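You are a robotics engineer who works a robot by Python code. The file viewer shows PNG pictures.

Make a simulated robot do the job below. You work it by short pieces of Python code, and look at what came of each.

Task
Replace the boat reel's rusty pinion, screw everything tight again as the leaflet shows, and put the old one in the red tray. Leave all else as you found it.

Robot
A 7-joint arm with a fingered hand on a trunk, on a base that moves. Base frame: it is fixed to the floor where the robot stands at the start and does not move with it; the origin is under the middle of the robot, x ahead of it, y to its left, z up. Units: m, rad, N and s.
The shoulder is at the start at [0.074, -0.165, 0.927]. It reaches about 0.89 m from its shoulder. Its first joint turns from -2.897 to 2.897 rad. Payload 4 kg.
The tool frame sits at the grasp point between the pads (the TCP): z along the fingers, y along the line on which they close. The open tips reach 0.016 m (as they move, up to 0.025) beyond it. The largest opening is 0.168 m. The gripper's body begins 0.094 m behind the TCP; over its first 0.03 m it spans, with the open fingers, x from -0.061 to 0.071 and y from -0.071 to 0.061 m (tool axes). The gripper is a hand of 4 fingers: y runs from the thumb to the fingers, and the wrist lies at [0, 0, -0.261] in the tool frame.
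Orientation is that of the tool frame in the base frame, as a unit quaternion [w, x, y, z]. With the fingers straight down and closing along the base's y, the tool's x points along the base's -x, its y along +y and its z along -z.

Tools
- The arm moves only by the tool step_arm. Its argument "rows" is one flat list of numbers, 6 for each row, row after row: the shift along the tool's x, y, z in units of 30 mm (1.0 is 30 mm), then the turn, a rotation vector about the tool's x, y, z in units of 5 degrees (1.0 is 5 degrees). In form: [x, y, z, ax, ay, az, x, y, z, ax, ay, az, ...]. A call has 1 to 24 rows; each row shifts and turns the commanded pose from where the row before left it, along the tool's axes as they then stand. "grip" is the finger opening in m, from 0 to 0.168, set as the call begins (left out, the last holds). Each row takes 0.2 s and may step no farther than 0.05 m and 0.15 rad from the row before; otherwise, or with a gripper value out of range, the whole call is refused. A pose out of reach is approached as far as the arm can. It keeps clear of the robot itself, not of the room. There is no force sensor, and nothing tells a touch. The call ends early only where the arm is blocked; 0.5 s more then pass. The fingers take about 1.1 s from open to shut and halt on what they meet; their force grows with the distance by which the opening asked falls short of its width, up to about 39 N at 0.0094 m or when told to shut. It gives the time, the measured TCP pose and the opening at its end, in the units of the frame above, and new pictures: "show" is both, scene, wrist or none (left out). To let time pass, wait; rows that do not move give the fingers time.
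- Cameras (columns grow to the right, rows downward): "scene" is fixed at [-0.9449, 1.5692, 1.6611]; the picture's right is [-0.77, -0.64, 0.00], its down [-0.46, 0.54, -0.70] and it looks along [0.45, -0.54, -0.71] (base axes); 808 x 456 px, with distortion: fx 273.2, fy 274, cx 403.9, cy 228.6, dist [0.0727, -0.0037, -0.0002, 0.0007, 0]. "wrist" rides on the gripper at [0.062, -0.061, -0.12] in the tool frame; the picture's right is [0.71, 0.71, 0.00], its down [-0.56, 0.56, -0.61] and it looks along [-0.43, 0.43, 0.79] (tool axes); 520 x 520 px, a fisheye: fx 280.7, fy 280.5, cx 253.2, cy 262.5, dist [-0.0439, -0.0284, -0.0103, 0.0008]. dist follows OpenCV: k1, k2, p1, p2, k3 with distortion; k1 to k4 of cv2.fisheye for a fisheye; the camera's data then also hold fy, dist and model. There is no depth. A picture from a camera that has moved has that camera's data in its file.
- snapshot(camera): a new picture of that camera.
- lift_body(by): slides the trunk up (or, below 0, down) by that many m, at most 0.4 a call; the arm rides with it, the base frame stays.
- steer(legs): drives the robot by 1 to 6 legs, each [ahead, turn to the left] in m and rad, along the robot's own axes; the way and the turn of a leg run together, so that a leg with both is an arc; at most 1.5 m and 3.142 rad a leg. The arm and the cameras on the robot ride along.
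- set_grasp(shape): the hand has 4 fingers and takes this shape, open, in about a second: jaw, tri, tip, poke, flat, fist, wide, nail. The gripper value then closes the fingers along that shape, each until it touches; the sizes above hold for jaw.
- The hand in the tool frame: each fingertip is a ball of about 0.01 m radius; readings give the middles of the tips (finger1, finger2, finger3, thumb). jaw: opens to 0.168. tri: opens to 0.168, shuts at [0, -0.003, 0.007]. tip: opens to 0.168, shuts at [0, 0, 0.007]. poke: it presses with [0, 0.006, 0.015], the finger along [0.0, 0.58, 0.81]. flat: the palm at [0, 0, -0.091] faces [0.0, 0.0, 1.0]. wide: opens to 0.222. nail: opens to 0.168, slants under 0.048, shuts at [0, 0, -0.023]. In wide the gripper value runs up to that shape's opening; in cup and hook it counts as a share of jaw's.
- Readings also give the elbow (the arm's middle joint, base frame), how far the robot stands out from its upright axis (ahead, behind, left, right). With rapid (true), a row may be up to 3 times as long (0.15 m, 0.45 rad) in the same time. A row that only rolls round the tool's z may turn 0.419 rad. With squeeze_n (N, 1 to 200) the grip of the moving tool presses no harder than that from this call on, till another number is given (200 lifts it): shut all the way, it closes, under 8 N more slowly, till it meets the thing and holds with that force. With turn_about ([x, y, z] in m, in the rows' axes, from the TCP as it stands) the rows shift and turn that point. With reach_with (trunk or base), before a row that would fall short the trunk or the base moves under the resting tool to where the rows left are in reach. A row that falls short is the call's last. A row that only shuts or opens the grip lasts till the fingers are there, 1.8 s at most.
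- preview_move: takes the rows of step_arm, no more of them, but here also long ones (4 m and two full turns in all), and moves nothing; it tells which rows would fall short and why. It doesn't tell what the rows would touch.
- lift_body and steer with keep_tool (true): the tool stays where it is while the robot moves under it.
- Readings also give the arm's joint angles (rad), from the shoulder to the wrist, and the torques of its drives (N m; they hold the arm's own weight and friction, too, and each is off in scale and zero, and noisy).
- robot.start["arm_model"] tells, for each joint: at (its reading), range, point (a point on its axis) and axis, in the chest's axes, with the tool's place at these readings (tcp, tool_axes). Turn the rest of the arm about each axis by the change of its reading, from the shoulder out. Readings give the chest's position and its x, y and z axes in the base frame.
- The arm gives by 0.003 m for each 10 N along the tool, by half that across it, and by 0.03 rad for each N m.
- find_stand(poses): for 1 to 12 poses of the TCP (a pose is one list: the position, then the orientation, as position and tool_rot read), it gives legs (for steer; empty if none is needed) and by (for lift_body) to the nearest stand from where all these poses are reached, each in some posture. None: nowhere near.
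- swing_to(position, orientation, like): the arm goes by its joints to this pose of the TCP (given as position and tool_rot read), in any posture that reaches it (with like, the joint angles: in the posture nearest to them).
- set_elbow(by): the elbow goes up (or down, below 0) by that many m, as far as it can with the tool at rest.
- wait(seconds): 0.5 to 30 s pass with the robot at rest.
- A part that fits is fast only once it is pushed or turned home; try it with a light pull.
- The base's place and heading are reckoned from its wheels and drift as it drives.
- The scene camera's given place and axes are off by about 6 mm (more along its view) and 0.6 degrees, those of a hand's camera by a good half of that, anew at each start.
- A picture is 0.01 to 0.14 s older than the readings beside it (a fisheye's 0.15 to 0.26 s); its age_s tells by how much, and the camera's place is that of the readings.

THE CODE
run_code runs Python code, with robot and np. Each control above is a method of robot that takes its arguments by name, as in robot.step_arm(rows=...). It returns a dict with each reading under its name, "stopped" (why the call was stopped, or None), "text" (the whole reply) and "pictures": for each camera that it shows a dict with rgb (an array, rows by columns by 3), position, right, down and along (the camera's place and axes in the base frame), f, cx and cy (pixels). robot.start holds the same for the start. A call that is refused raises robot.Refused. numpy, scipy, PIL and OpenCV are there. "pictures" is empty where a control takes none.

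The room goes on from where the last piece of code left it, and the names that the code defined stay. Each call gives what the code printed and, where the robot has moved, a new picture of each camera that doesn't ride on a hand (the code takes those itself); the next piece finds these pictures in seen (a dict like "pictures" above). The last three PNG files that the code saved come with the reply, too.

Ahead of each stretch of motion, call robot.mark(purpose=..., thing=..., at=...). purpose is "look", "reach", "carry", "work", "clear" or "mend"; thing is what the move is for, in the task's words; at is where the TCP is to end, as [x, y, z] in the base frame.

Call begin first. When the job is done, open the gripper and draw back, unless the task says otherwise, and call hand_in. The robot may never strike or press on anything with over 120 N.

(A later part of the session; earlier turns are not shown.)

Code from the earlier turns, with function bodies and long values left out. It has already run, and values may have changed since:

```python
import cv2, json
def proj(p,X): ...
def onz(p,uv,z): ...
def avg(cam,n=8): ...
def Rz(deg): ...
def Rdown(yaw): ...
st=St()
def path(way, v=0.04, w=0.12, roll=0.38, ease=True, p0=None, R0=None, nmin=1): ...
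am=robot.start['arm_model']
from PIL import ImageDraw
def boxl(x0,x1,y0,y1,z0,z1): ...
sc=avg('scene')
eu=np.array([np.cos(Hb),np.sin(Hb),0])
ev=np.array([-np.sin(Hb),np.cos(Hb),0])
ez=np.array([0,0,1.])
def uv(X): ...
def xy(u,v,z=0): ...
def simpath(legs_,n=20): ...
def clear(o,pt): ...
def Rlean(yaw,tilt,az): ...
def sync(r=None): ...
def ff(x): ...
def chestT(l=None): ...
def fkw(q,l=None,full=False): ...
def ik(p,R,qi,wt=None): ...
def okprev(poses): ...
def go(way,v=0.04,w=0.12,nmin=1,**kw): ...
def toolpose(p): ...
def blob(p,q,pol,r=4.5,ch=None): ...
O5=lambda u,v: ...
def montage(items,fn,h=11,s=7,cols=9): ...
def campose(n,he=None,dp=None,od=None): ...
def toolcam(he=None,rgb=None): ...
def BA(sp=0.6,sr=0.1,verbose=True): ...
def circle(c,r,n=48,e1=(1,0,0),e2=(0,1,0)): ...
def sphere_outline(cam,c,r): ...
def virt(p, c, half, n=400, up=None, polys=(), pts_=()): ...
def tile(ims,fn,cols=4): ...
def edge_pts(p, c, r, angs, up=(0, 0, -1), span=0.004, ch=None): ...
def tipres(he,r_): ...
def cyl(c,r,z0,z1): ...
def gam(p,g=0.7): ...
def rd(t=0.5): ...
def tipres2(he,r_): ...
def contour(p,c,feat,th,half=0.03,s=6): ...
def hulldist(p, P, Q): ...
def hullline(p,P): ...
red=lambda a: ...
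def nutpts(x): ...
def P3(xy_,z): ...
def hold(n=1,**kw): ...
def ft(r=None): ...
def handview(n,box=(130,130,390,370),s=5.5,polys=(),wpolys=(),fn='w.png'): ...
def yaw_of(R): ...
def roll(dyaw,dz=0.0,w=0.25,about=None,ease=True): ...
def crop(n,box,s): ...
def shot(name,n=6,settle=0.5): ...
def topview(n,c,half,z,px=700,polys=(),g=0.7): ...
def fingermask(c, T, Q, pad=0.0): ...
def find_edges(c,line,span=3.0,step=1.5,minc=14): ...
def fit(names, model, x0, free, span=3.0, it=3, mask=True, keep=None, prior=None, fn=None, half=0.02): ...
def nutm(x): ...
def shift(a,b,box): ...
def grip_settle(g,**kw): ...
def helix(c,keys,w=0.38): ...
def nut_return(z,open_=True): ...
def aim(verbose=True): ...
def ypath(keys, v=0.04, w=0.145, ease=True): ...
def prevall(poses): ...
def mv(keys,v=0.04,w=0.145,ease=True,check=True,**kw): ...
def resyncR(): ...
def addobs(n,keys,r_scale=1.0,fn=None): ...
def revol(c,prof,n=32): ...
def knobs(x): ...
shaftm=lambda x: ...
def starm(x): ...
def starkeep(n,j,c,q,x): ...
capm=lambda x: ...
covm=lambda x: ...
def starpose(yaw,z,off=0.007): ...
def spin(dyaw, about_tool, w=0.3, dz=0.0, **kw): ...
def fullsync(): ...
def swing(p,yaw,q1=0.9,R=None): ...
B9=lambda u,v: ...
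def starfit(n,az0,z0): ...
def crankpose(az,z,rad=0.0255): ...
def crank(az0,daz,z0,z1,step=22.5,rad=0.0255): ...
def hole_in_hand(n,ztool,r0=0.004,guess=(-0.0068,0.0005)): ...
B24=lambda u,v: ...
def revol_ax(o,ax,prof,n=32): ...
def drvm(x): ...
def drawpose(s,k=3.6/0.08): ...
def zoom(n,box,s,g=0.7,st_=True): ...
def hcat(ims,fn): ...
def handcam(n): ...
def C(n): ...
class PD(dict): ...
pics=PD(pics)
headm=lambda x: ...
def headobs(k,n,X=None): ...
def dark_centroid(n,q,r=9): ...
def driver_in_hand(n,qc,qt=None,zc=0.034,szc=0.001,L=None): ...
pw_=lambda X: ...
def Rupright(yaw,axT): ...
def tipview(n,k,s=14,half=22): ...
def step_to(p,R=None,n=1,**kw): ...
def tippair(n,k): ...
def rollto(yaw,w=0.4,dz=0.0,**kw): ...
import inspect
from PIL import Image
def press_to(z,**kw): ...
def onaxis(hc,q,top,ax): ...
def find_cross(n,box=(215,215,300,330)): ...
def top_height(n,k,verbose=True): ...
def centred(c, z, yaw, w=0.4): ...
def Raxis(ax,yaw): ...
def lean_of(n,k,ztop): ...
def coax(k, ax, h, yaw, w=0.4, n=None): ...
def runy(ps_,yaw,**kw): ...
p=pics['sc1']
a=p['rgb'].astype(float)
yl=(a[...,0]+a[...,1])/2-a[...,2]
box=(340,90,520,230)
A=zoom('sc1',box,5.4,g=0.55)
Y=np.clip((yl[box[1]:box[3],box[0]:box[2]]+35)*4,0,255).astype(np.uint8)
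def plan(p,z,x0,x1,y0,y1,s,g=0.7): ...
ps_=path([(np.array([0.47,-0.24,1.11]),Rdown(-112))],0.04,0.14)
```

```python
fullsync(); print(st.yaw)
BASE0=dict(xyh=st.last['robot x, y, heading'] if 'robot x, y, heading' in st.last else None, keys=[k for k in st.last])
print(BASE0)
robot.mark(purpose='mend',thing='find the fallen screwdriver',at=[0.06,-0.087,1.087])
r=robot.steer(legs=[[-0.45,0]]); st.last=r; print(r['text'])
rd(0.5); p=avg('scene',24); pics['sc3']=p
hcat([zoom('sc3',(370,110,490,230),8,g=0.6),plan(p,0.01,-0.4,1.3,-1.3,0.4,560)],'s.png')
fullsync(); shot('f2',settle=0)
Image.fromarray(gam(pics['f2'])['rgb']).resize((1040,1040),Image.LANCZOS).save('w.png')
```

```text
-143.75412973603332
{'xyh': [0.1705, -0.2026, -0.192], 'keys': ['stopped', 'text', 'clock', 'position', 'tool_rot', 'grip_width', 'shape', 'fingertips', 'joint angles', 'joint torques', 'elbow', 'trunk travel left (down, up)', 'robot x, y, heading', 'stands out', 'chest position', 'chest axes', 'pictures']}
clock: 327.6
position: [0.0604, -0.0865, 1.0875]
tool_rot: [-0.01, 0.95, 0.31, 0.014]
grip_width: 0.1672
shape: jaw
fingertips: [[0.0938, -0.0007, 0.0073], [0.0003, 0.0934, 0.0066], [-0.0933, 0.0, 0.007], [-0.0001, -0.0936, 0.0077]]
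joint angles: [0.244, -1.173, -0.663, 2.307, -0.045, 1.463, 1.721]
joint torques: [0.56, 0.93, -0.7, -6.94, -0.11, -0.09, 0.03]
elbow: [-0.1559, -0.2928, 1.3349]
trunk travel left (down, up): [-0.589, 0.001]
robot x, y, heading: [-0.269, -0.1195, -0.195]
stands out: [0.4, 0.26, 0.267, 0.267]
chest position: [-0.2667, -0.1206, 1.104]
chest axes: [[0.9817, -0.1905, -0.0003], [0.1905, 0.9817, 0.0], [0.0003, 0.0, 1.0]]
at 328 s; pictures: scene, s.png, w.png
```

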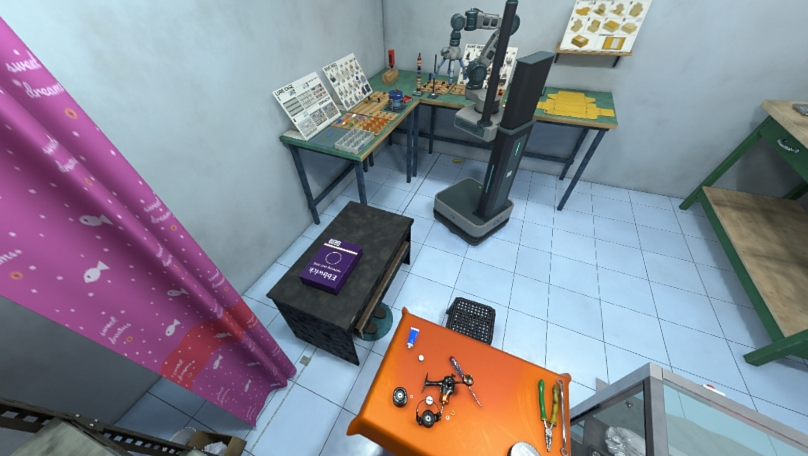

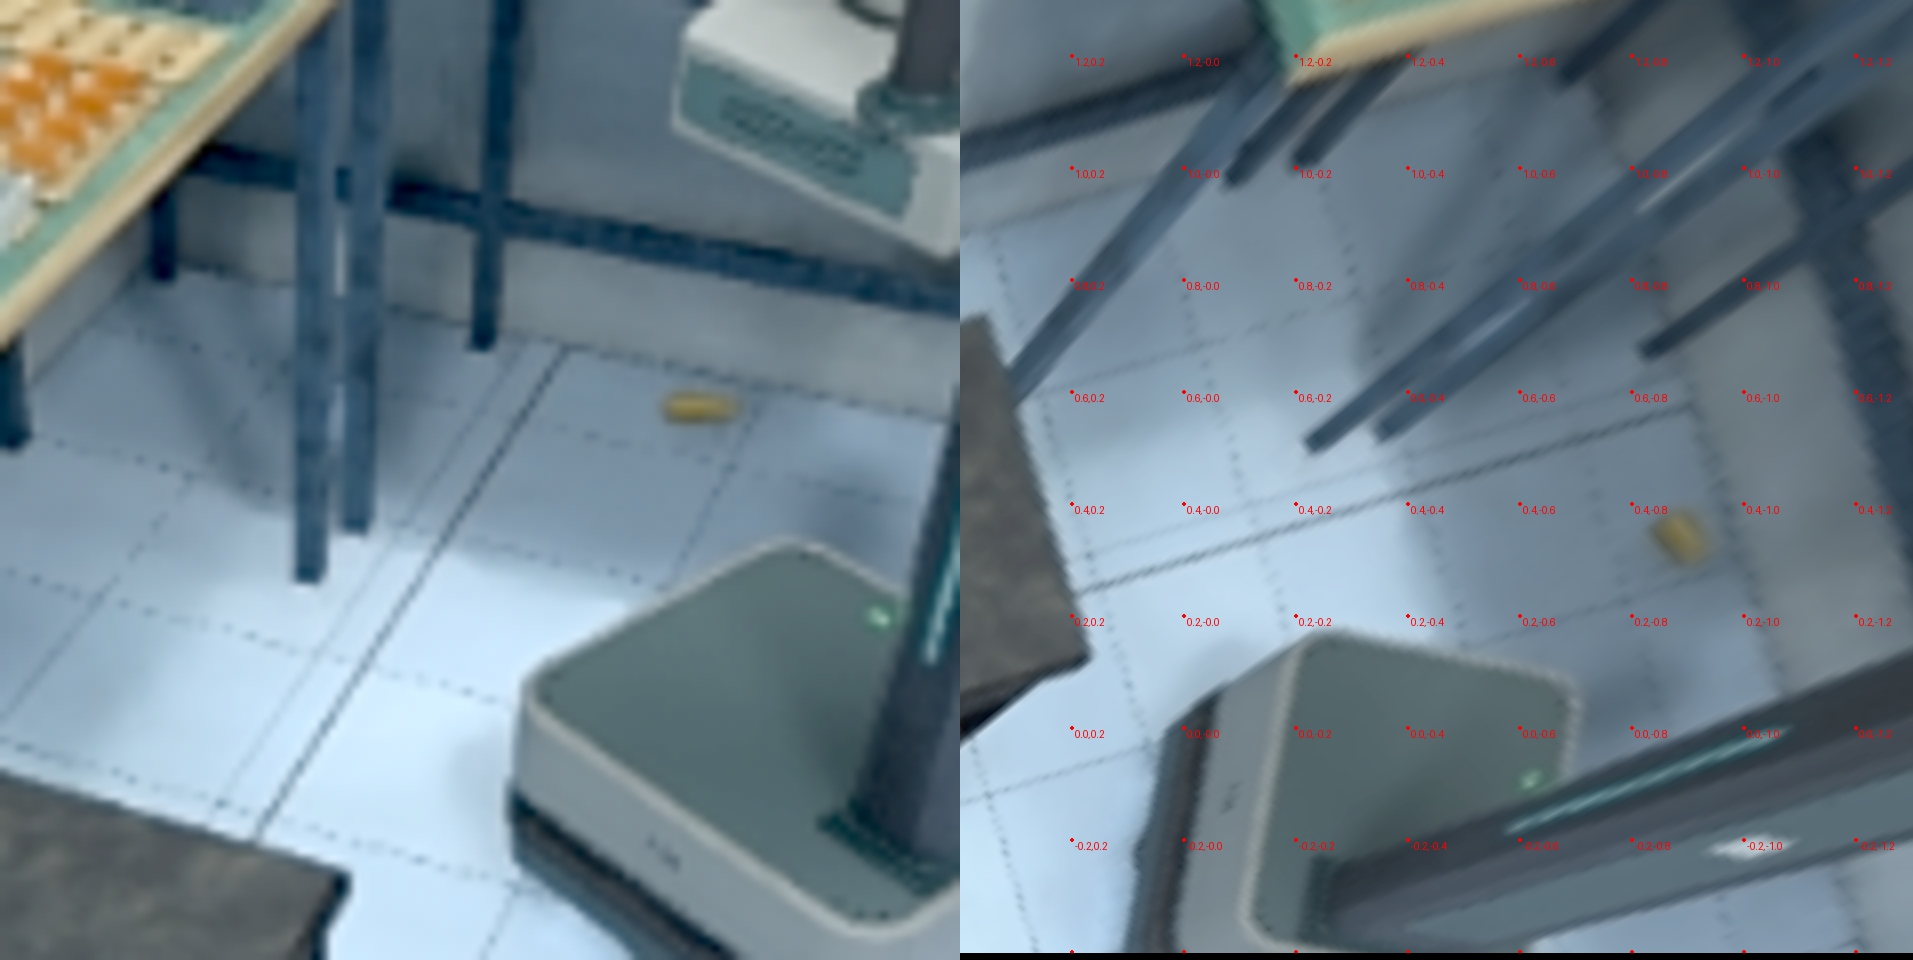

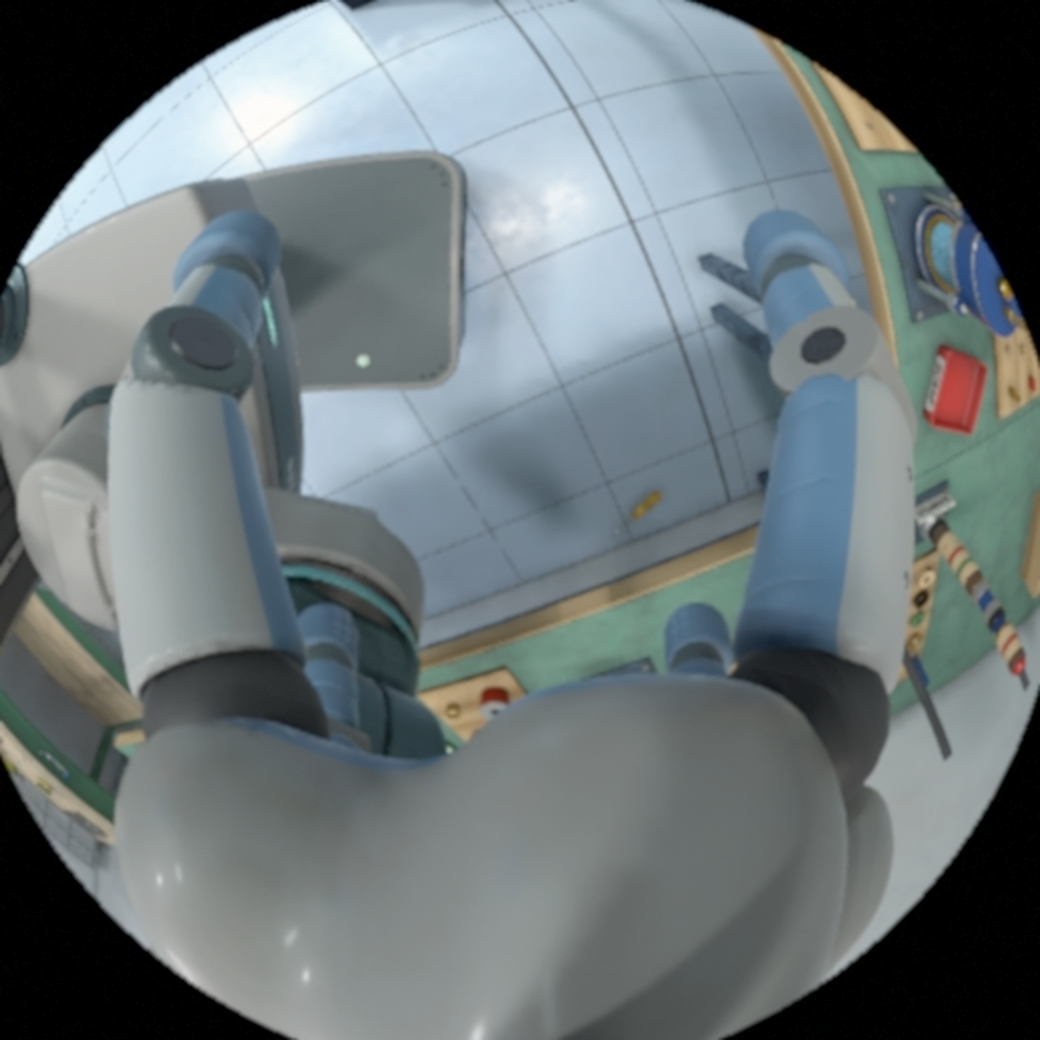

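```python
shot('f2',n=16,settle=0)
a=zoom('f2',(270,215,400,305),7.4,g=0.9); b=zoom('sc3',(420,125,500,180),12,g=0.8)
hcat([a,b],'w.png')
hcat([plan(C('f2'),0.015,-0.3,0.8,-1.2,-0.1,860,g=0.9),plan(pics['sc3'],0.015,-0.3,0.8,-1.2,-0.1,860)],'s.png')
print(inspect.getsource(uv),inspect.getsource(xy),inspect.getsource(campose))
```

```text
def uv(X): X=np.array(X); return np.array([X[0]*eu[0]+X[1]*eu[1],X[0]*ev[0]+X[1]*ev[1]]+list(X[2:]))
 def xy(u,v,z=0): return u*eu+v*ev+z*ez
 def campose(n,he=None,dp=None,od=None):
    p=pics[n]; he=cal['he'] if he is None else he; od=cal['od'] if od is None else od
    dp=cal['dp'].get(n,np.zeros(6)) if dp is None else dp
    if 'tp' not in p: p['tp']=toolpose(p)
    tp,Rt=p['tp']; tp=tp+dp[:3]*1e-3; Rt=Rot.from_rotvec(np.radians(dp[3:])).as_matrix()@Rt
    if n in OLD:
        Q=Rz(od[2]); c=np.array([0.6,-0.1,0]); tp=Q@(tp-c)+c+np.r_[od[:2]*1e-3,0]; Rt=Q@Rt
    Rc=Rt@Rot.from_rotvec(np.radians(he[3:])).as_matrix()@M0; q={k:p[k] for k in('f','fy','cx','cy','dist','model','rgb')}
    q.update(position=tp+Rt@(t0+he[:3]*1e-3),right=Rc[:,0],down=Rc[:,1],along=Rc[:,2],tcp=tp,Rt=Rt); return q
at 328 s; pictures: w.png, s.png
```

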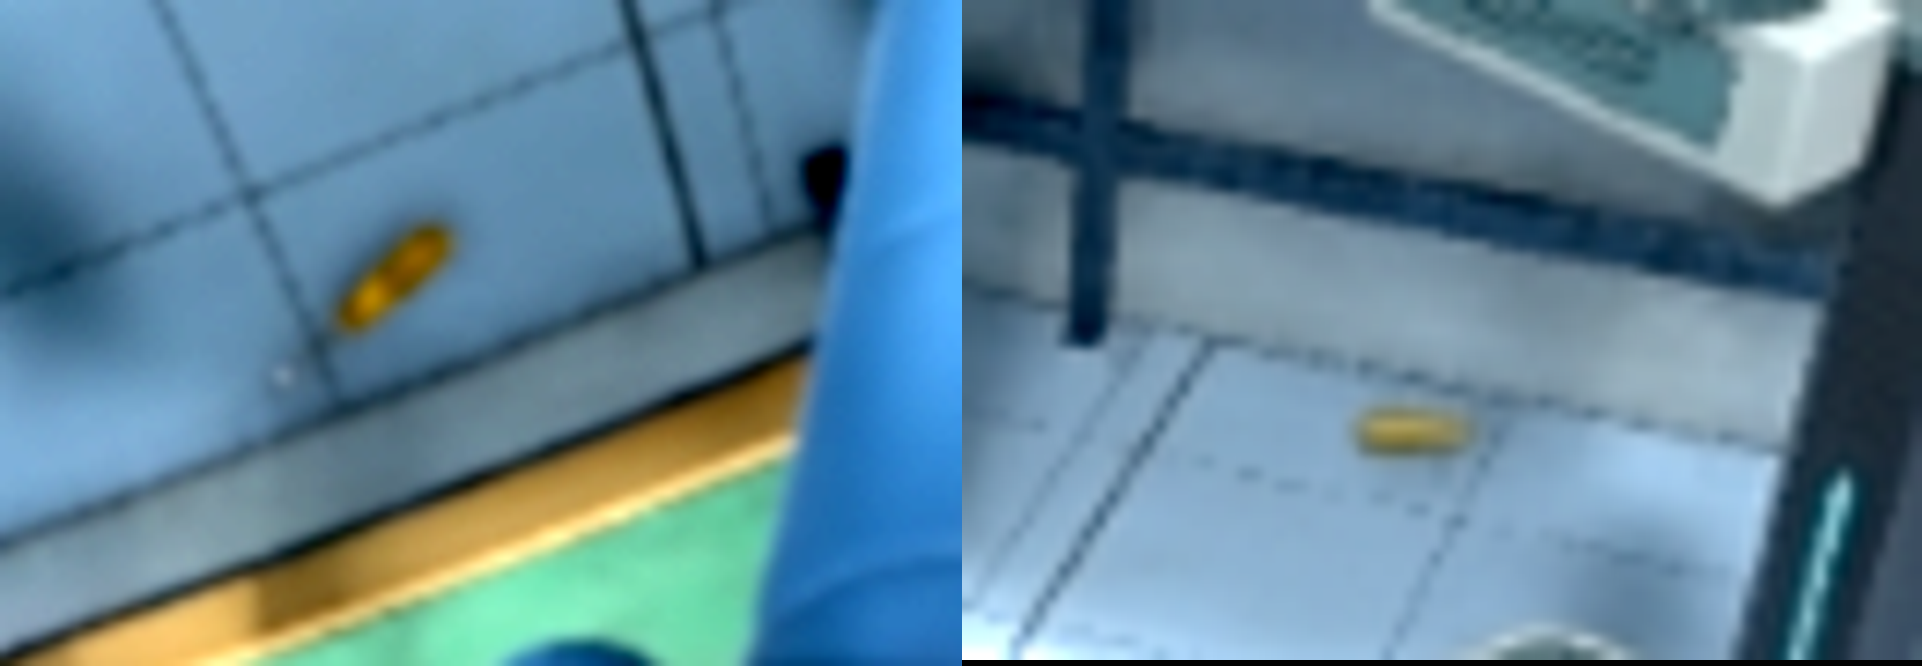

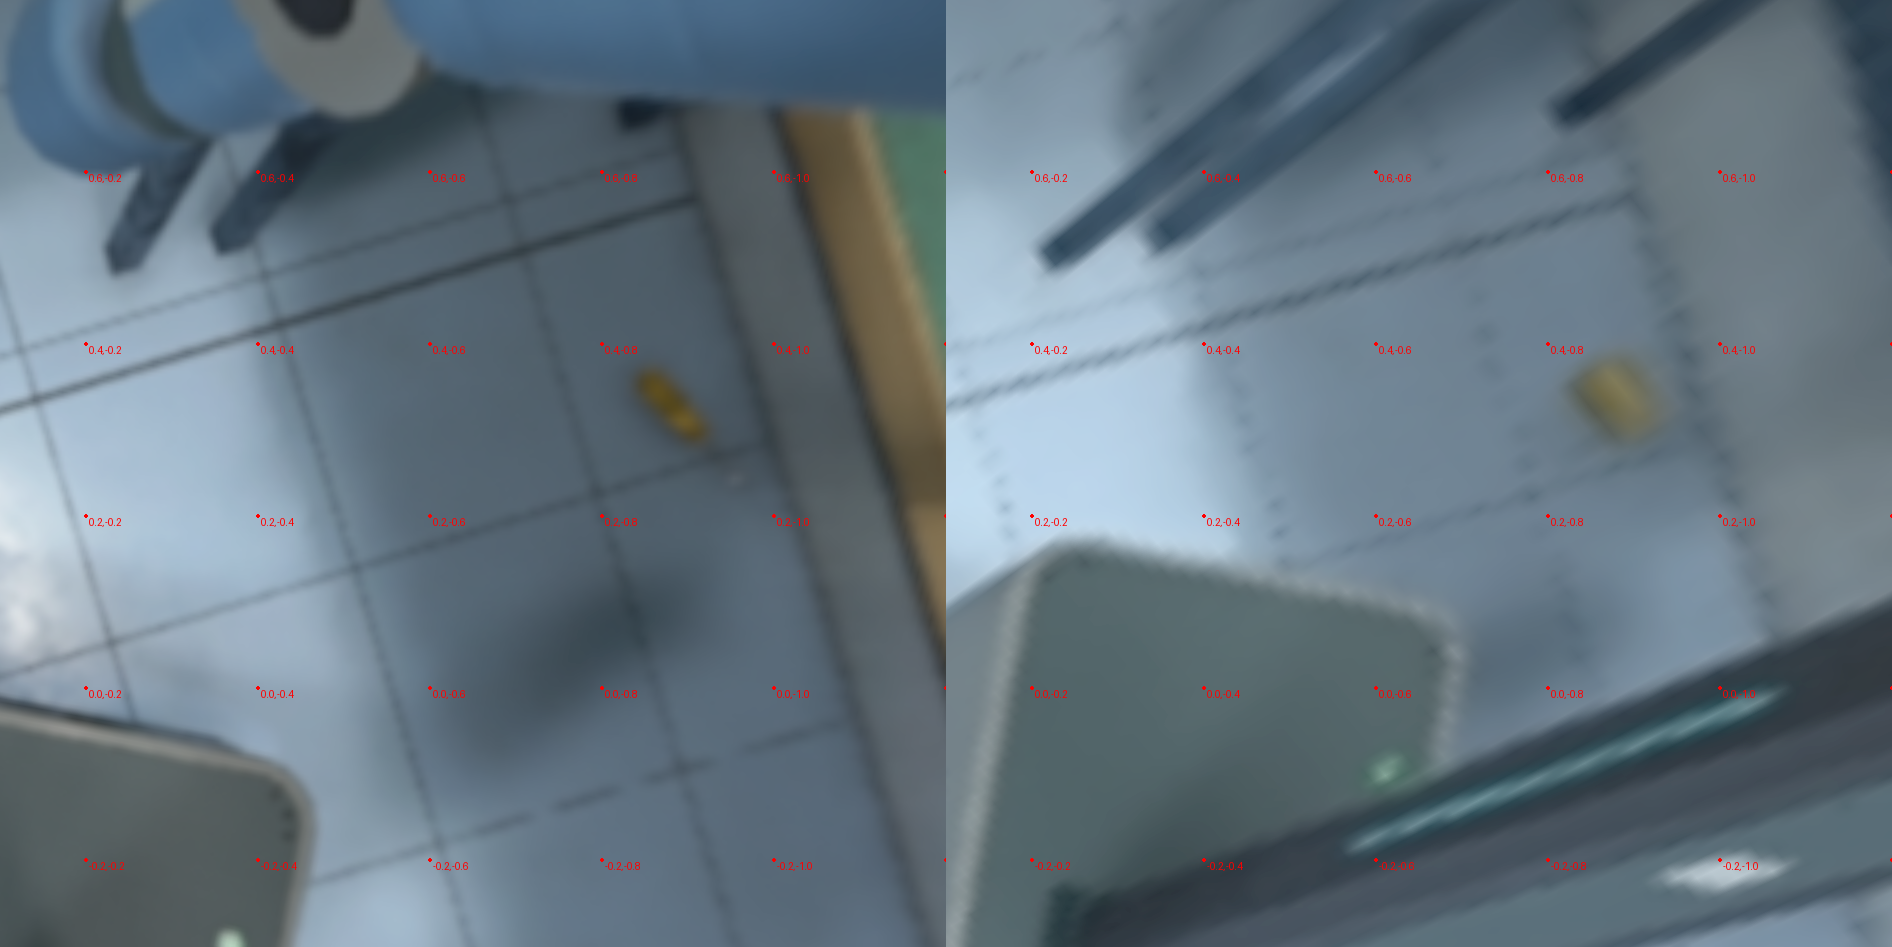

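```python
print(robot.start['arm_model'])
def elev(p,v,u0,u1,z0,z1,s,g=0.7):
    us=np.arange(u1,u0,-1/s); zs=np.arange(z1,z0,-1/s); X=us[None,:,None]*eu+v*ev+zs[:,None,None]*ez
    m=proj(p,X).astype(np.float32); a=cv2.remap(p['rgb'],m[...,0],m[...,1],cv2.INTER_CUBIC); im=Image.fromarray(((a/255.)**g*255).astype(np.uint8)); d=ImageDraw.Draw(im)
    for u in np.arange(np.ceil(u0*5)/5,u1,0.2):
        for z in np.arange(0,z1,0.1):
            x,y=(u1-u)*s,(z1-z)*s; d.ellipse([x-1.5,y-1.5,x+1.5,y+1.5],fill='red'); d.text((x+3,y),'%.1f,%.1f'%(u,z),fill='red')
    return im
hcat([elev(pics['sc3'],-0.975,-0.3,0.6,-0.1,0.9,900),elev(sc,-0.44,-0.7,0.55,-0.1,0.9,900)],'s.png')
c=C('f2')
for nm,q,z in(('butt',(270+447/7.4-.5,215+230/7.4-.5),0.015),('ferrule',(270+338/7.4-.5,215+325/7.4-.5),0.011),('wall',(270+700/7.4-.5,215+268/7.4-.5),0),('wall2',(270+340/7.4-.5,215+408/7.4-.5),0),('edge',(270+600/7.4-.5,215+515/7.4-.5),0.801),('leg',(270+808/7.4-.5,215+165/7.4-.5),0)):
    X=onz(c,q,z); print(nm,X,uv(X))
```

```text
{'at': [1.48493, -1.1212, -0.28379, 1.85825, -0.318, 1.56713, -1.61652], 'range': [[-2.86234, 2.86234], [-2.35619, 2.35619], [-1.46608, 2.05949], [0.03491, 2.56563], [-1.46608, 1.46608], [-2.00713, 2.00713], [-3.00197, 3.00197]], 'point': [[0.06, 0.0, -0.1597], [0.0743, -0.1653, -0.0797], [0.0743, -0.1653, 0.0001], [0.0379, -0.1515, 0.2619], [0.2357, -0.2268, 0.2971], [0.3105, -0.2302, 0.2968], [0.3105, -0.2301, 0.2268]], 'axis': [[0.0, 0.0, -1.0], [0.0, 0.0, -1.0], [0.3557, 0.9346, -0.0001], [0.3557, 0.9346, -0.0001], [-0.0034, 0.0013, -1.0], [0.0456, 0.999, 0.0011], [0.0002, 0.0011, -1.0]], 'slides': [False, False, False, False, False, False, False], 'tcp': [0.3106, -0.2299, 0.036], 'tool_axes': [[-1.0, 0.0, -0.0002], [0.0, 1.0, 0.0011], [0.0002, 0.0011, -1.0]]}
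butt [ 0.3679 -0.8446  0.015 ] [ 0.1016 -0.9157  0.015 ]
ferrule [ 0.2861 -0.9181  0.011 ] [ 0.0018 -0.9617  0.011 ]
wall [ 0.5753 -0.9209  0.    ] [ 0.2773 -1.0498  0.    ]
wall2 [ 0.2879 -1.005   0.    ] [-0.0222 -1.0452  0.    ]
edge [ 0.2176 -0.3976  0.801 ] [ 0.0903 -0.4442  0.801 ]
leg [ 0.6599 -0.84    0.    ] [ 0.382  -0.9975  0.    ]
at 328 s; pictures: s.png
```

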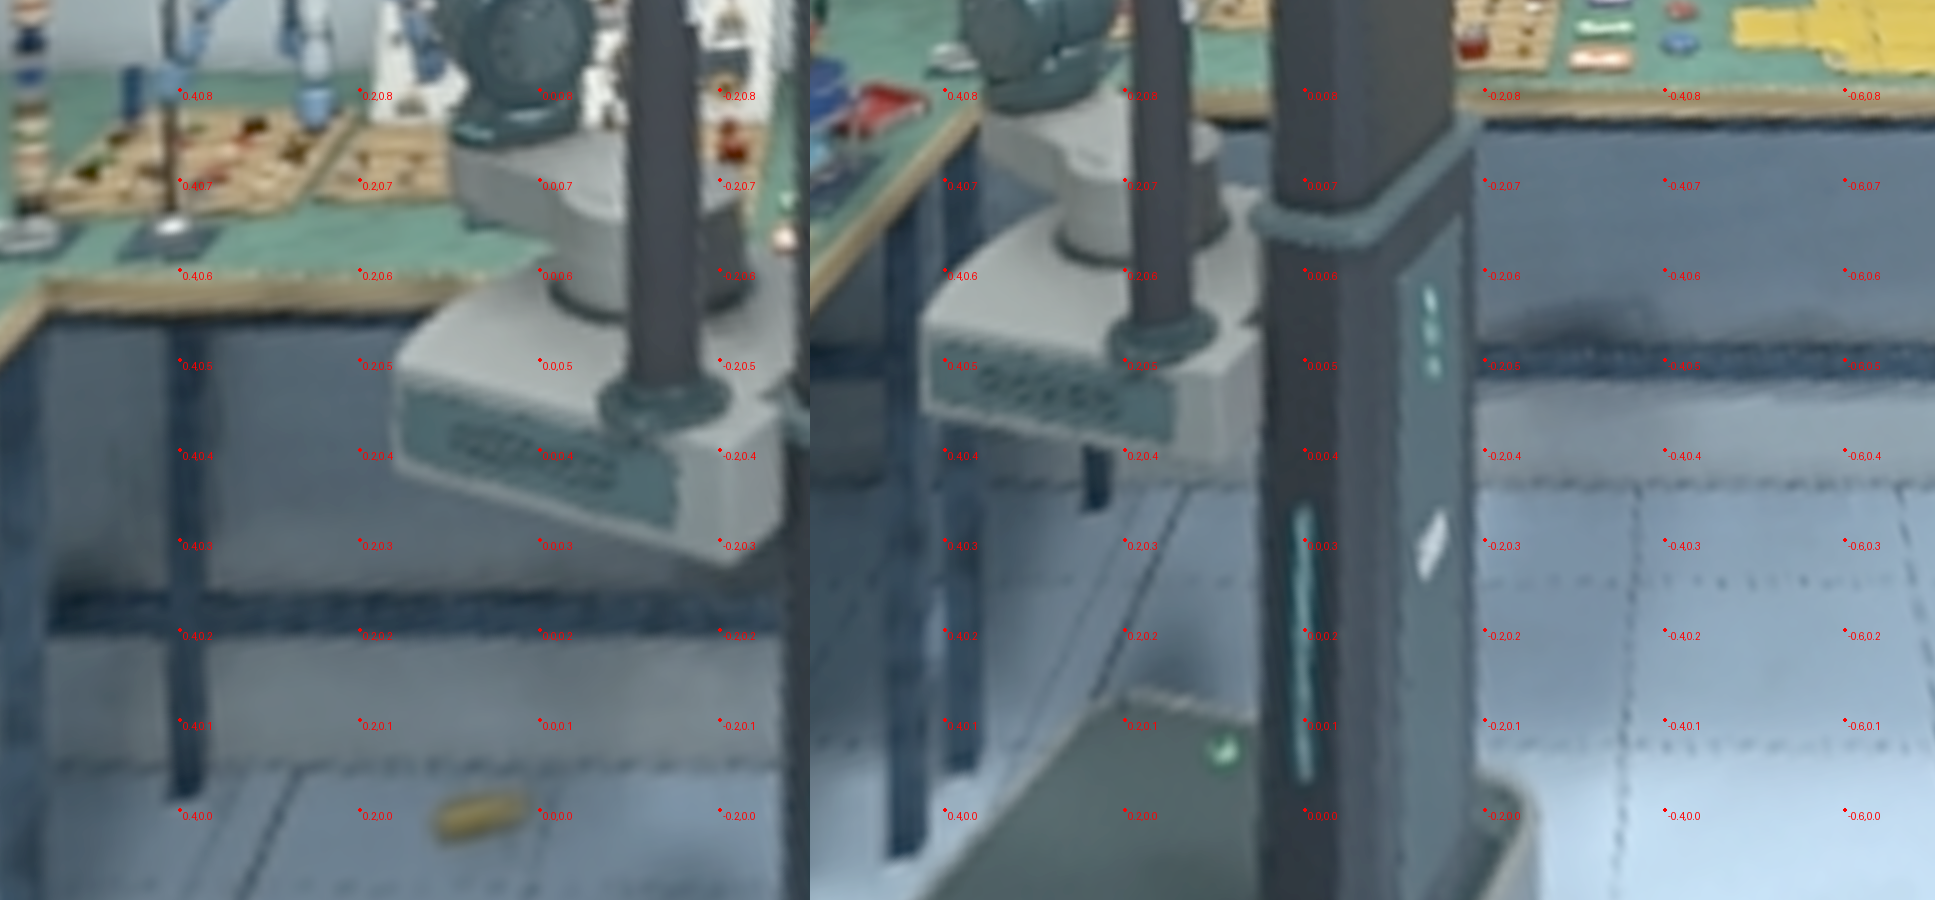

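```python
l=st.last; bx,by,bh=l['robot x, y, heading']
def rob(x,y,z,l=None):
    l=l or st.last; c=l['chest position']; h=np.arctan2(l['chest axes'][1][0],l['chest axes'][0][0]) if False else -0.1917
    return np.array([c[0]+x*np.cos(h)-y*np.sin(h),c[1]+x*np.sin(h)+y*np.cos(h),z])
for z in(0.18,0.2,0.22,0.25):
    X=onz(C('f2'),(228,189),z); d=X[:2]-[bx,by]; print(z,Rz(-np.degrees(bh))[:2,:2]@d, end=' | ')
    X=onz(pics['sc3'],(468.3,177.3),z); d=X[:2]-[bx,by]; print(Rz(-np.degrees(bh))[:2,:2]@d)
robot.mark(purpose='mend',thing='fallen screwdriver',at=[0.333,-0.876,0.02])
r=robot.lift_body(by=-0.4); st.last=r; print(r['stopped'])
r=robot.lift_body(by=-0.185); st.last=r; print(r['text'])
fullsync()
```

```text
0.18 [ 0.2457 -0.2308] | [ 0.3002 -0.2832]
0.2 [ 0.247  -0.2229] | [ 0.2828 -0.2588]
0.22 [ 0.2482 -0.2151] | [ 0.2654 -0.2344]
0.25 [ 0.2501 -0.2033] | [ 0.2392 -0.1977]
None
clock: 336.3
position: [0.0599, -0.0876, 0.5035]
tool_rot: [-0.009, 0.95, 0.312, 0.014]
grip_width: 0.1672
shape: jaw
fingertips: [[0.0938, -0.0007, 0.0073], [0.0003, 0.0934, 0.0066], [-0.0933, 0.0, 0.007], [-0.0001, -0.0936, 0.0077]]
joint angles: [0.243, -1.169, -0.665, 2.313, -0.047, 1.459, 1.723]
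joint torques: [-0.32, 0.1, -0.46, -6.59, 0.02, -0.11, -0.05]
elbow: [-0.1561, -0.2894, 0.7509]
trunk travel left (down, up): [-0.004, 0.586]
robot x, y, heading: [-0.2687, -0.1195, -0.195]
stands out: [0.399, 0.26, 0.267, 0.267]
chest position: [-0.2676, -0.119, 0.5216]
chest axes: [[0.9817, -0.1904, 0.0], [0.1904, 0.9817, 0.0], [0.0, 0.0, 1.0]]
at 336 s; pictures: scene
```

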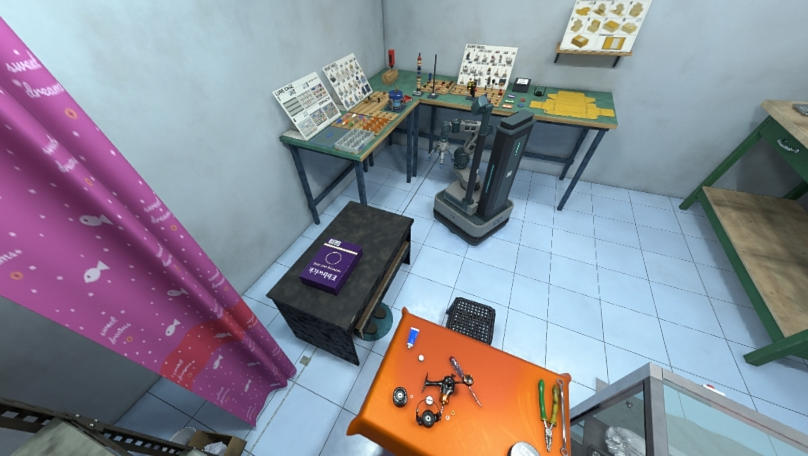

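```python
def linkpts(q,l=None):
    p,R,P=fkw(q,l,True); P=np.array(P); out=[]
    for a,b in((P[1],P[2]),(P[2],P[3]),(P[3],P[4]),(P[4],P[5]),(P[5],P[6]),(P[6],p-R[:,2]*0.09)):
        out+=[a+(b-a)*s for s in np.linspace(0,1,8)]
    return np.array(out)
BOX={'benchR':((-1.0,1.0),(-1.05,-0.444),(0.72,0.80)),'benchF':((0.385,1.0),(-0.444,0.8),(0.72,0.80)),'leg1':((0.385,0.43),(-0.53,-0.48),(0,0.8)),'leg2':((0.40,0.445),(-0.41,-0.36),(0,0.8)),'bar':((-1,1),(-1.03,-0.99),(0.185,0.235))}
def clear(P,sh=np.zeros(3)):
    U_=np.array([uv(x+sh) for x in P]); o={}
    for k,b in BOX.items():
        b=np.array(b); d=np.maximum(np.maximum(b[:,0]-U_,U_-b[:,1]),0); o[k]=round(float(np.linalg.norm(d,axis=1).min()),3)
    return o
way=[(rob(0.40,-0.10,0.41),Rdown(-130)),(rob(0.36,-0.30,0.33),Rdown(-115)),(rob(0.24,-0.42,0.27),Rdown(-103)),(rob(0.17,-0.52,0.13),Rdown(-93))]
ps_=path(way,0.048,0.14); print(len(ps_),okprev(ps_))
q0=np.array(st.last['joint angles'])
for wt in([1,.01,.01,.01,.01,.01,.01],[.1,.1,.1,.1,.1,.1,.1]):
    q=q0.copy()
    for i,(p,R) in enumerate(ps_):
        q,e=ik(p,R,q,wt)
        if i%3==0 or i==len(ps_)-1: print(i,np.round(q,2),round(e,1),clear(linkpts(q))['benchR'])
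    print('after the drive',[clear(linkpts(q),rob(s,0,0)-rob(0,0,0)) for s in(0.2,0.45)])
```

```text
19 True
0 [-2.04  0.6  -0.88  2.57  1.47  1.47  3.  ] 45.1 0.315
3 [-2.86  2.03  0.01  1.89  0.72  1.27  3.  ] 43.9 0.178
6 [-2.12  1.74 -0.13  2.32  0.27  0.91  2.85] 0.0 0.112
9 [-2.12  1.96  0.29  1.87  0.27  0.95  2.48] 0.0 0.101
12 [-2.12  2.18  0.64  1.39  0.27  1.07  2.09] 0.0 0.139
15 [-1.81  2.07  1.14  0.72  0.27  1.25  1.75] 0.0 0.23
18 [-1.33  1.71  1.29  0.72  0.27  1.1   1.53] 0.0 0.278
after the drive [{'benchR': 0.253, 'benchF': 0.355, 'leg1': 0.388, 'leg2': 0.338, 'bar': 0.322}, {'benchR': 0.22, 'benchF': 0.212, 'leg1': 0.139, 'leg2': 0.091, 'bar': 0.204}]
0 [-2.04  0.6  -0.88  2.57  1.47  1.47  3.  ] 45.1 0.315
3 [-2.86  2.03  0.01  1.89  0.72  1.27  3.  ] 43.9 0.178
6 [-2.04  1.67 -0.17  2.38  0.27  0.89  2.85] 0.0 0.112
9 [-1.78  1.66  0.1   2.18  0.27  0.83  2.44] 0.0 0.092
12 [-1.55  1.7   0.29  2.04  0.27  0.78  2.01] 0.0 0.103
15 [-1.29  1.6   0.59  1.81  0.27  0.71  1.7 ] 0.0 0.127
18 [-1.02  1.41  0.87  1.57  0.27  0.67  1.52] 0.0 0.161
after the drive [{'benchR': 0.15, 'benchF': 0.377, 'leg1': 0.386, 'leg2': 0.349, 'bar': 0.322}, {'benchR': 0.15, 'benchF': 0.222, 'leg1': 0.138, 'leg2': 0.116, 'bar': 0.204}]
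at 336 s; pictures: scene
```

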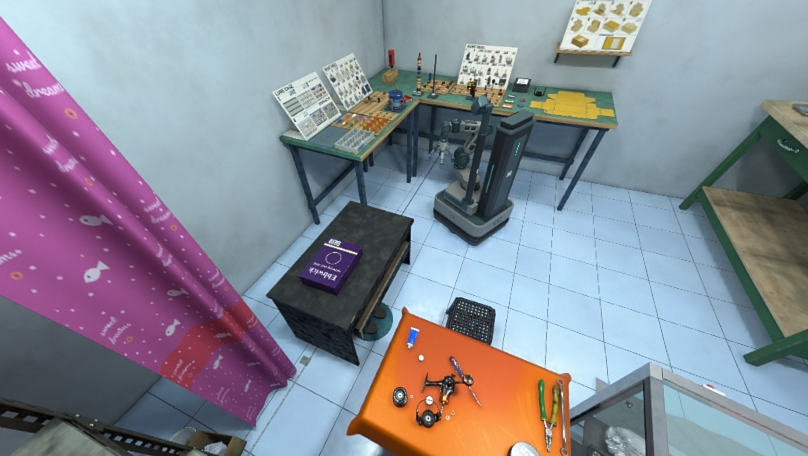

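```python
names=set()
for k,f in list(globals().items()):
    if inspect.isfunction(f):
        def rec(co):
            s=set(co.co_names)
            for x in co.co_consts:
                if inspect.iscode(x): s|=rec(x)
            return s
        names|={n for n in rec(f.__code__) if n in globals() and not inspect.isfunction(globals()[n]) and not inspect.ismodule(globals()[n])}
print(sorted(names))
```

```text
['BOX', 'E', 'E2', 'F', 'G0', 'HOLE', 'M0', 'OLD', 'R', 'Rot', 'SH', 'a', 'am', 'axl', 'box', 'c', 'c_', 'cal', 'eu', 'ev', 'extra', 'ez', 'hf', 'ims', 'items', 'obs', 'p', 'pics', 'pts', 'q0', 'qtip', 'r_', 'rng', 'robot', 'sig', 'st', 'stx', 't0', 'tgt', 'tipT', 'tips', 'tips_n', 'x']
at 336 s; pictures: none, as the robot has not moved
```

```python
q0=np.array(am['at'])
qn=np.array(st.last['joint angles']); print(fkw(qn)[0],st.last['position'])
for wt in([1,.01,.01,.01,.01,.01,.01],[.1,.1,.1,.1,.1,.1,.1],[.01,1,.01,.01,.01,.01,.01]):
    q=qn.copy()
    for i,(p,R) in enumerate(ps_):
        q,e=ik(p,R,q,wt)
        if i%3==0 or i==len(ps_)-1: print(i,np.round(q,2),round(e,1),clear(linkpts(q))['benchR'])
    print('after the drive',[clear(linkpts(q),rob(s,0,0)-rob(0,0,0)) for s in(0.2,0.45)])
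```

```text
[ 0.06   -0.087   0.5033] [0.0599, -0.0876, 0.5035]
0 [ 0.24 -1.03 -0.7   2.36 -0.08  1.45  1.58] 0.0 0.229
3 [ 0.24 -0.21 -0.66  2.53 -0.03  1.26  0.57] 0.0 0.196
6 [ 0.24  0.38 -0.32  2.51 -0.    0.96 -0.2 ] 0.0 0.112
9 [ 0.24  0.8   0.09  2.29 -0.    0.76 -0.78] 0.0 0.079
12 [ 0.24  1.16  0.4   2.05 -0.    0.69 -1.3 ] 0.0 0.074
15 [ 0.24  1.35  0.82  1.65 -0.    0.67 -1.63] 0.0 0.091
18 [ 0.24  1.43  1.24  1.15 -0.    0.76 -1.82] 0.0 0.156
after the drive [{'benchR': 0.146, 'benchF': 0.38, 'leg1': 0.387, 'leg2': 0.351, 'bar': 0.322}, {'benchR': 0.146, 'benchF': 0.224, 'leg1': 0.139, 'leg2': 0.118, 'bar': 0.204}]
0 [ 0.31 -1.15 -0.66  2.34 -0.06  1.43  1.61] 0.0 0.217
3 [ 0.68 -1.   -0.46  2.41 -0.02  1.18  0.91] 0.0 0.196
6 [ 0.97 -0.87 -0.2   2.4  -0.    0.94  0.33] 0.0 0.112
9 [ 1.23 -0.75  0.08  2.31 -0.    0.76 -0.22] 0.0 0.07
12 [ 1.49 -0.68  0.27  2.26 -0.    0.61 -0.71] 0.0 0.062
15 [ 1.65 -0.59  0.62  2.07 -0.    0.45 -1.1 ] 0.0 0.052
18 [ 1.71 -0.5   0.97  1.78 -0.    0.4  -1.35] 0.0 0.08
after the drive [{'benchR': 0.079, 'benchF': 0.577, 'leg1': 0.565, 'leg2': 0.564, 'bar': 0.322}, {'benchR': 0.079, 'benchF': 0.373, 'leg1': 0.331, 'leg2': 0.339, 'bar': 0.204}]
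0 [ 0.33 -1.17 -0.65  2.33 -0.05  1.43  1.61] 0.0 0.216
3 [ 0.81 -1.17 -0.38  2.36 -0.02  1.16  0.96] 0.0 0.196
6 [ 1.19 -1.17 -0.08  2.28 -0.    0.94  0.4 ] 0.0 0.111
9 [ 1.55 -1.17  0.22  2.12 -0.    0.8  -0.12] 0.0 0.071
12 [ 1.86 -1.17  0.41  2.04 -0.    0.69 -0.59] 0.0 0.072
15 [ 2.11 -1.17  0.75  1.79 -0.    0.6  -0.97] 0.0 0.089
18 [ 2.24 -1.17  1.11  1.42 -0.    0.61 -1.21] 0.0 0.131
after the drive [{'benchR': 0.115, 'benchF': 0.608, 'leg1': 0.596, 'leg2': 0.612, 'bar': 0.322}, {'benchR': 0.115, 'benchF': 0.408, 'leg1': 0.377, 'leg2': 0.393, 'bar': 0.204}]
at 336 s; pictures: none, as the robot has not moved
```

```python
way=[(rob(0.44,0.02,0.36),Rdown(-135)),(rob(0.48,-0.14,0.20),Rdown(-125)),(rob(0.41,-0.38,0.12),Rdown(-110)),(rob(0.19,-0.55,0.115),Rdown(-93))]
ps_=path(way,0.047,0.14); print(len(ps_),okprev(ps_))
for wt in([1,.01,.01,.01,.01,.01,.01],[.1,.1,.1,.1,.1,.1,.1],[.01,1,.01,.01,.01,.01,.01]):
    q=qn.copy(); o=[]
    for i,(p,R) in enumerate(ps_):
        q,e=ik(p,R,q,wt); o.append(clear(linkpts(q))['benchR'])
    print(np.round(q,2),round(e,1),min(o),o[-1])
    print('after the drive',[clear(linkpts(q),rob(s,0,0)-rob(0,0,0)) for s in(0.45,)])
```

```text
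22 True
[ 0.24  1.39  1.42  0.83 -0.    0.9  -1.77] 0.0 0.075 0.199
after the drive [{'benchR': 0.194, 'benchF': 0.224, 'leg1': 0.137, 'leg2': 0.118, 'bar': 0.168}]
[ 1.62 -0.4   1.07  1.6  -0.    0.47 -1.36] 0.0 0.062 0.105
after the drive [{'benchR': 0.105, 'benchF': 0.367, 'leg1': 0.318, 'leg2': 0.327, 'bar': 0.168}]
[ 2.23 -1.17  1.27  1.14 -0.    0.73 -1.2 ] 0.0 0.09 0.164
after the drive [{'benchR': 0.155, 'benchF': 0.417, 'leg1': 0.375, 'leg2': 0.392, 'bar': 0.168}]
at 336 s; pictures: scene
```

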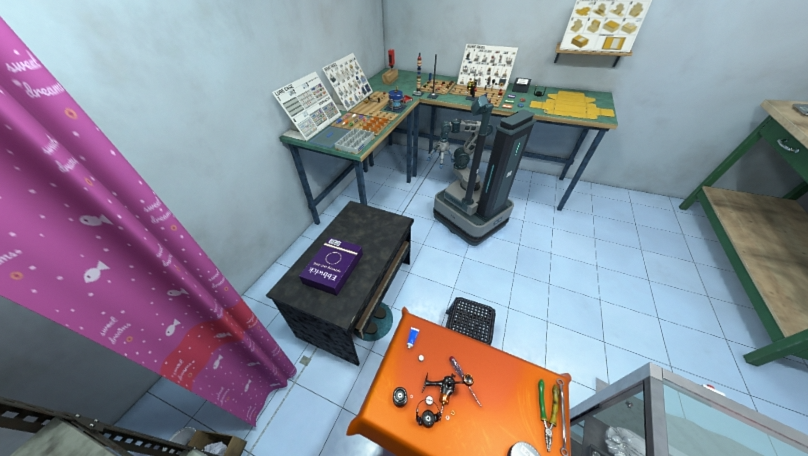

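```python
way=[(rob(0.46,0.03,0.35),Rdown(-135)),(rob(0.55,-0.13,0.17),Rdown(-125)),(rob(0.48,-0.41,0.11),Rdown(-110)),(rob(0.22,-0.57,0.11),Rdown(-93))]
ps_=path(way,0.048,0.14); print(len(ps_),okprev(ps_)); worst=1
for wt in([1,.01,.01,.01,.01,.01,.01],[.1,.1,.1,.1,.1,.1,.1],[.01,1,.01,.01,.01,.01,.01]):
    q=qn.copy(); o=[]
    for i,(p,R) in enumerate(ps_):
        q,e=ik(p,R,q,wt); o.append(clear(linkpts(q))['benchR'])
    print(np.round(q,2),round(e,1),min(o),o[-1],[clear(linkpts(q),rob(s,0,0)-rob(0,0,0)) for s in(0.45,)]); worst=min(worst,min(o))
if worst>0.08:
    r=runy(ps_,-93,grip=0.085); print(r['text'])
    shot('f3'); Image.fromarray(gam(pics['f3'])['rgb']).resize((1040,1040),Image.LANCZOS).save('w.png')
```

```text
24 True
[ 0.24  1.33  1.62  0.44 -0.    1.08 -1.71] 0.0 0.09 0.25 [{'benchR': 0.206, 'benchF': 0.224, 'leg1': 0.135, 'leg2': 0.118, 'bar': 0.137}]
[ 1.53 -0.31  1.14  1.46 -0.    0.54 -1.35] 0.0 0.083 0.122 [{'benchR': 0.122, 'benchF': 0.356, 'leg1': 0.303, 'leg2': 0.313, 'bar': 0.137}]
[ 2.2  -1.17  1.41  0.86 -0.    0.87 -1.18] 0.0 0.118 0.198 [{'benchR': 0.192, 'benchF': 0.42, 'leg1': 0.368, 'leg2': 0.388, 'bar': 0.137}]
t 341.6 pos [-0.1601, -0.7203, 0.1086] err mm [ 0.1  0.2 -1.4] rot err deg [ 0.08 -0.08 -0.16] grip 0.084 stopped None
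clock: 341.6
position: [-0.1601, -0.7203, 0.1086]
tool_rot: [0.0, 0.726, 0.687, 0.001]
grip_width: 0.084
shape: jaw
fingertips: [[0.0525, -0.0002, 0.0068], [0.0, 0.052, 0.0069], [-0.0514, 0.0006, 0.0059], [-0.0006, -0.0511, 0.0073]]
joint angles: [1.491, -0.267, 1.134, 1.477, 0.0, 0.529, -1.36]
joint torques: [-0.65, -0.47, -24.72, -3.81, 0.08, -0.07, 0.04]
elbow: [-0.1879, -0.545, 0.5976]
joints allow a turn about the tool's z of: [4.538, -1.745]
trunk travel left (down, up): [-0.004, 0.586]
robot x, y, heading: [-0.2687, -0.1196, -0.195]
stands out: [0.309, 0.26, 0.267, 0.66]
chest position: [-0.2676, -0.1191, 0.5199]
chest axes: [[0.9817, -0.1904, 0.0], [0.1904, 0.9817, 0.0002], [-0.0001, -0.0002, 1.0]]
at 342 s; pictures: scene, w.png
```

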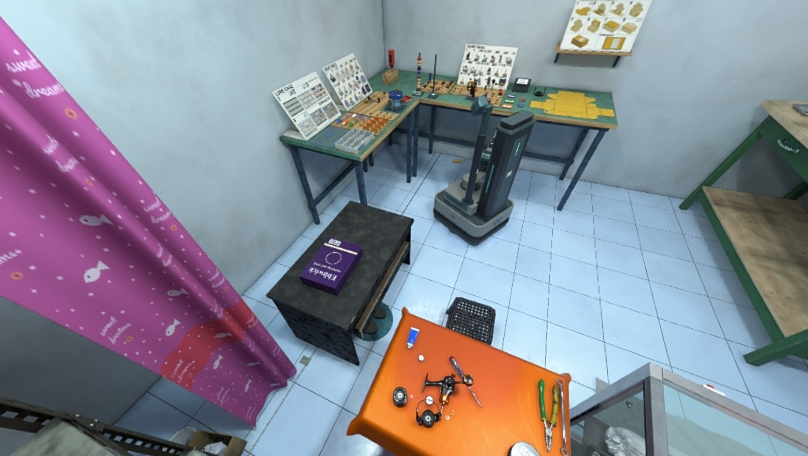

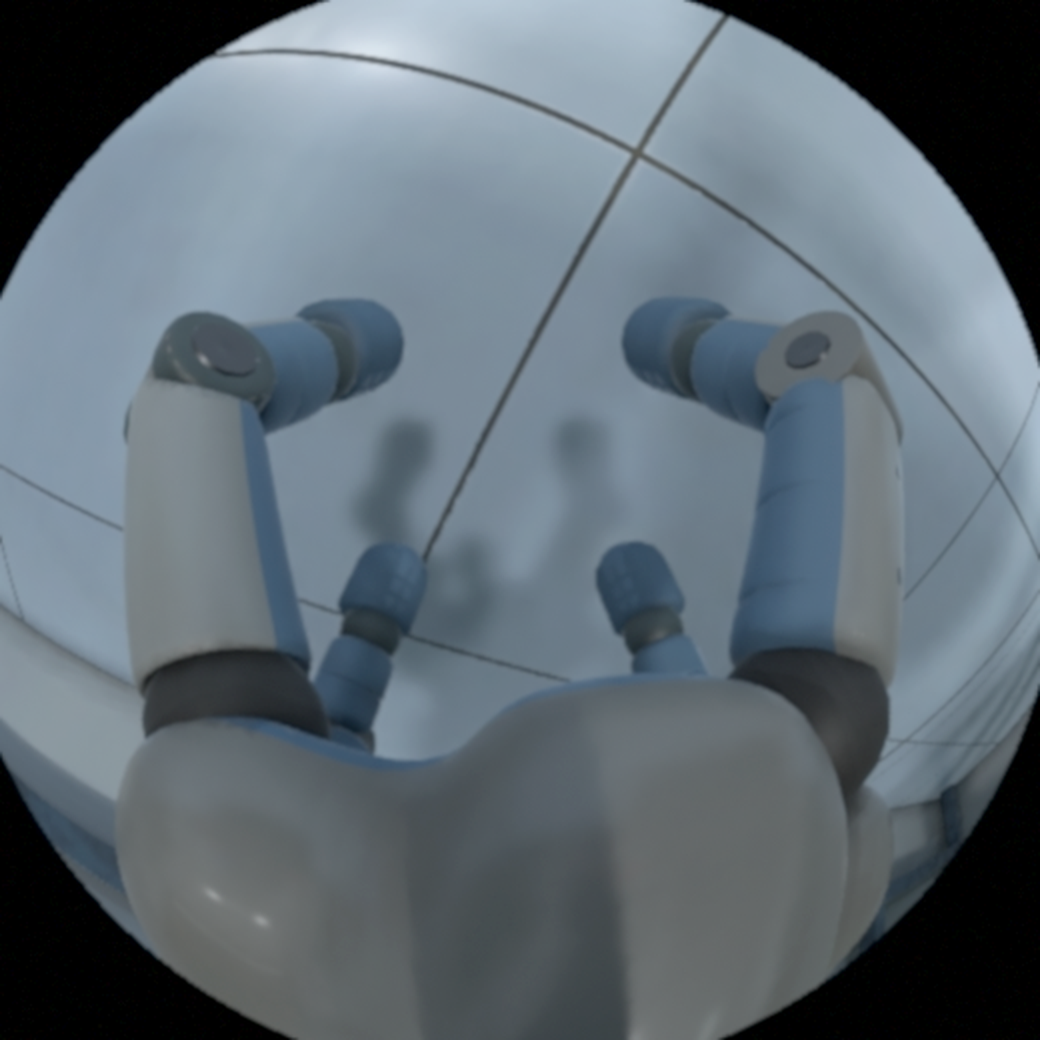

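```python
r=robot.steer(legs=[[0.448,0]]); st.last=r; print(r['text'])
rd(0.5); fullsync(); st.yaw=yaw_of(st.R); shot('f4',n=10,settle=0)
Image.fromarray(gam(pics['f4'])['rgb']).resize((1300,1300),Image.LANCZOS).save('w.png')
```

```text
clock: 344.8
position: [0.2931, -0.8022, 0.1065]
tool_rot: [0.0, 0.72, 0.694, 0.0]
grip_width: 0.084
shape: jaw
fingertips: [[0.0525, -0.0002, 0.0068], [0.0, 0.052, 0.0069], [-0.0514, 0.0006, 0.0059], [-0.0006, -0.0511, 0.0073]]
joint angles: [1.491, -0.267, 1.136, 1.475, 0.0, 0.531, -1.361]
joint torques: [0.12, 0.04, -24.7, -3.84, -0.12, -0.09, -0.03]
elbow: [0.2659, -0.6289, 0.5959]
trunk travel left (down, up): [-0.004, 0.586]
robot x, y, heading: [0.1786, -0.2054, -0.171]
stands out: [0.309, 0.262, 0.267, 0.66]
chest position: [0.1755, -0.2056, 0.5192]
chest axes: [[0.9851, -0.172, 0.0001], [0.172, 0.9851, 0.0002], [-0.0001, -0.0001, 1.0]]
at 345 s; pictures: scene, w.png
```

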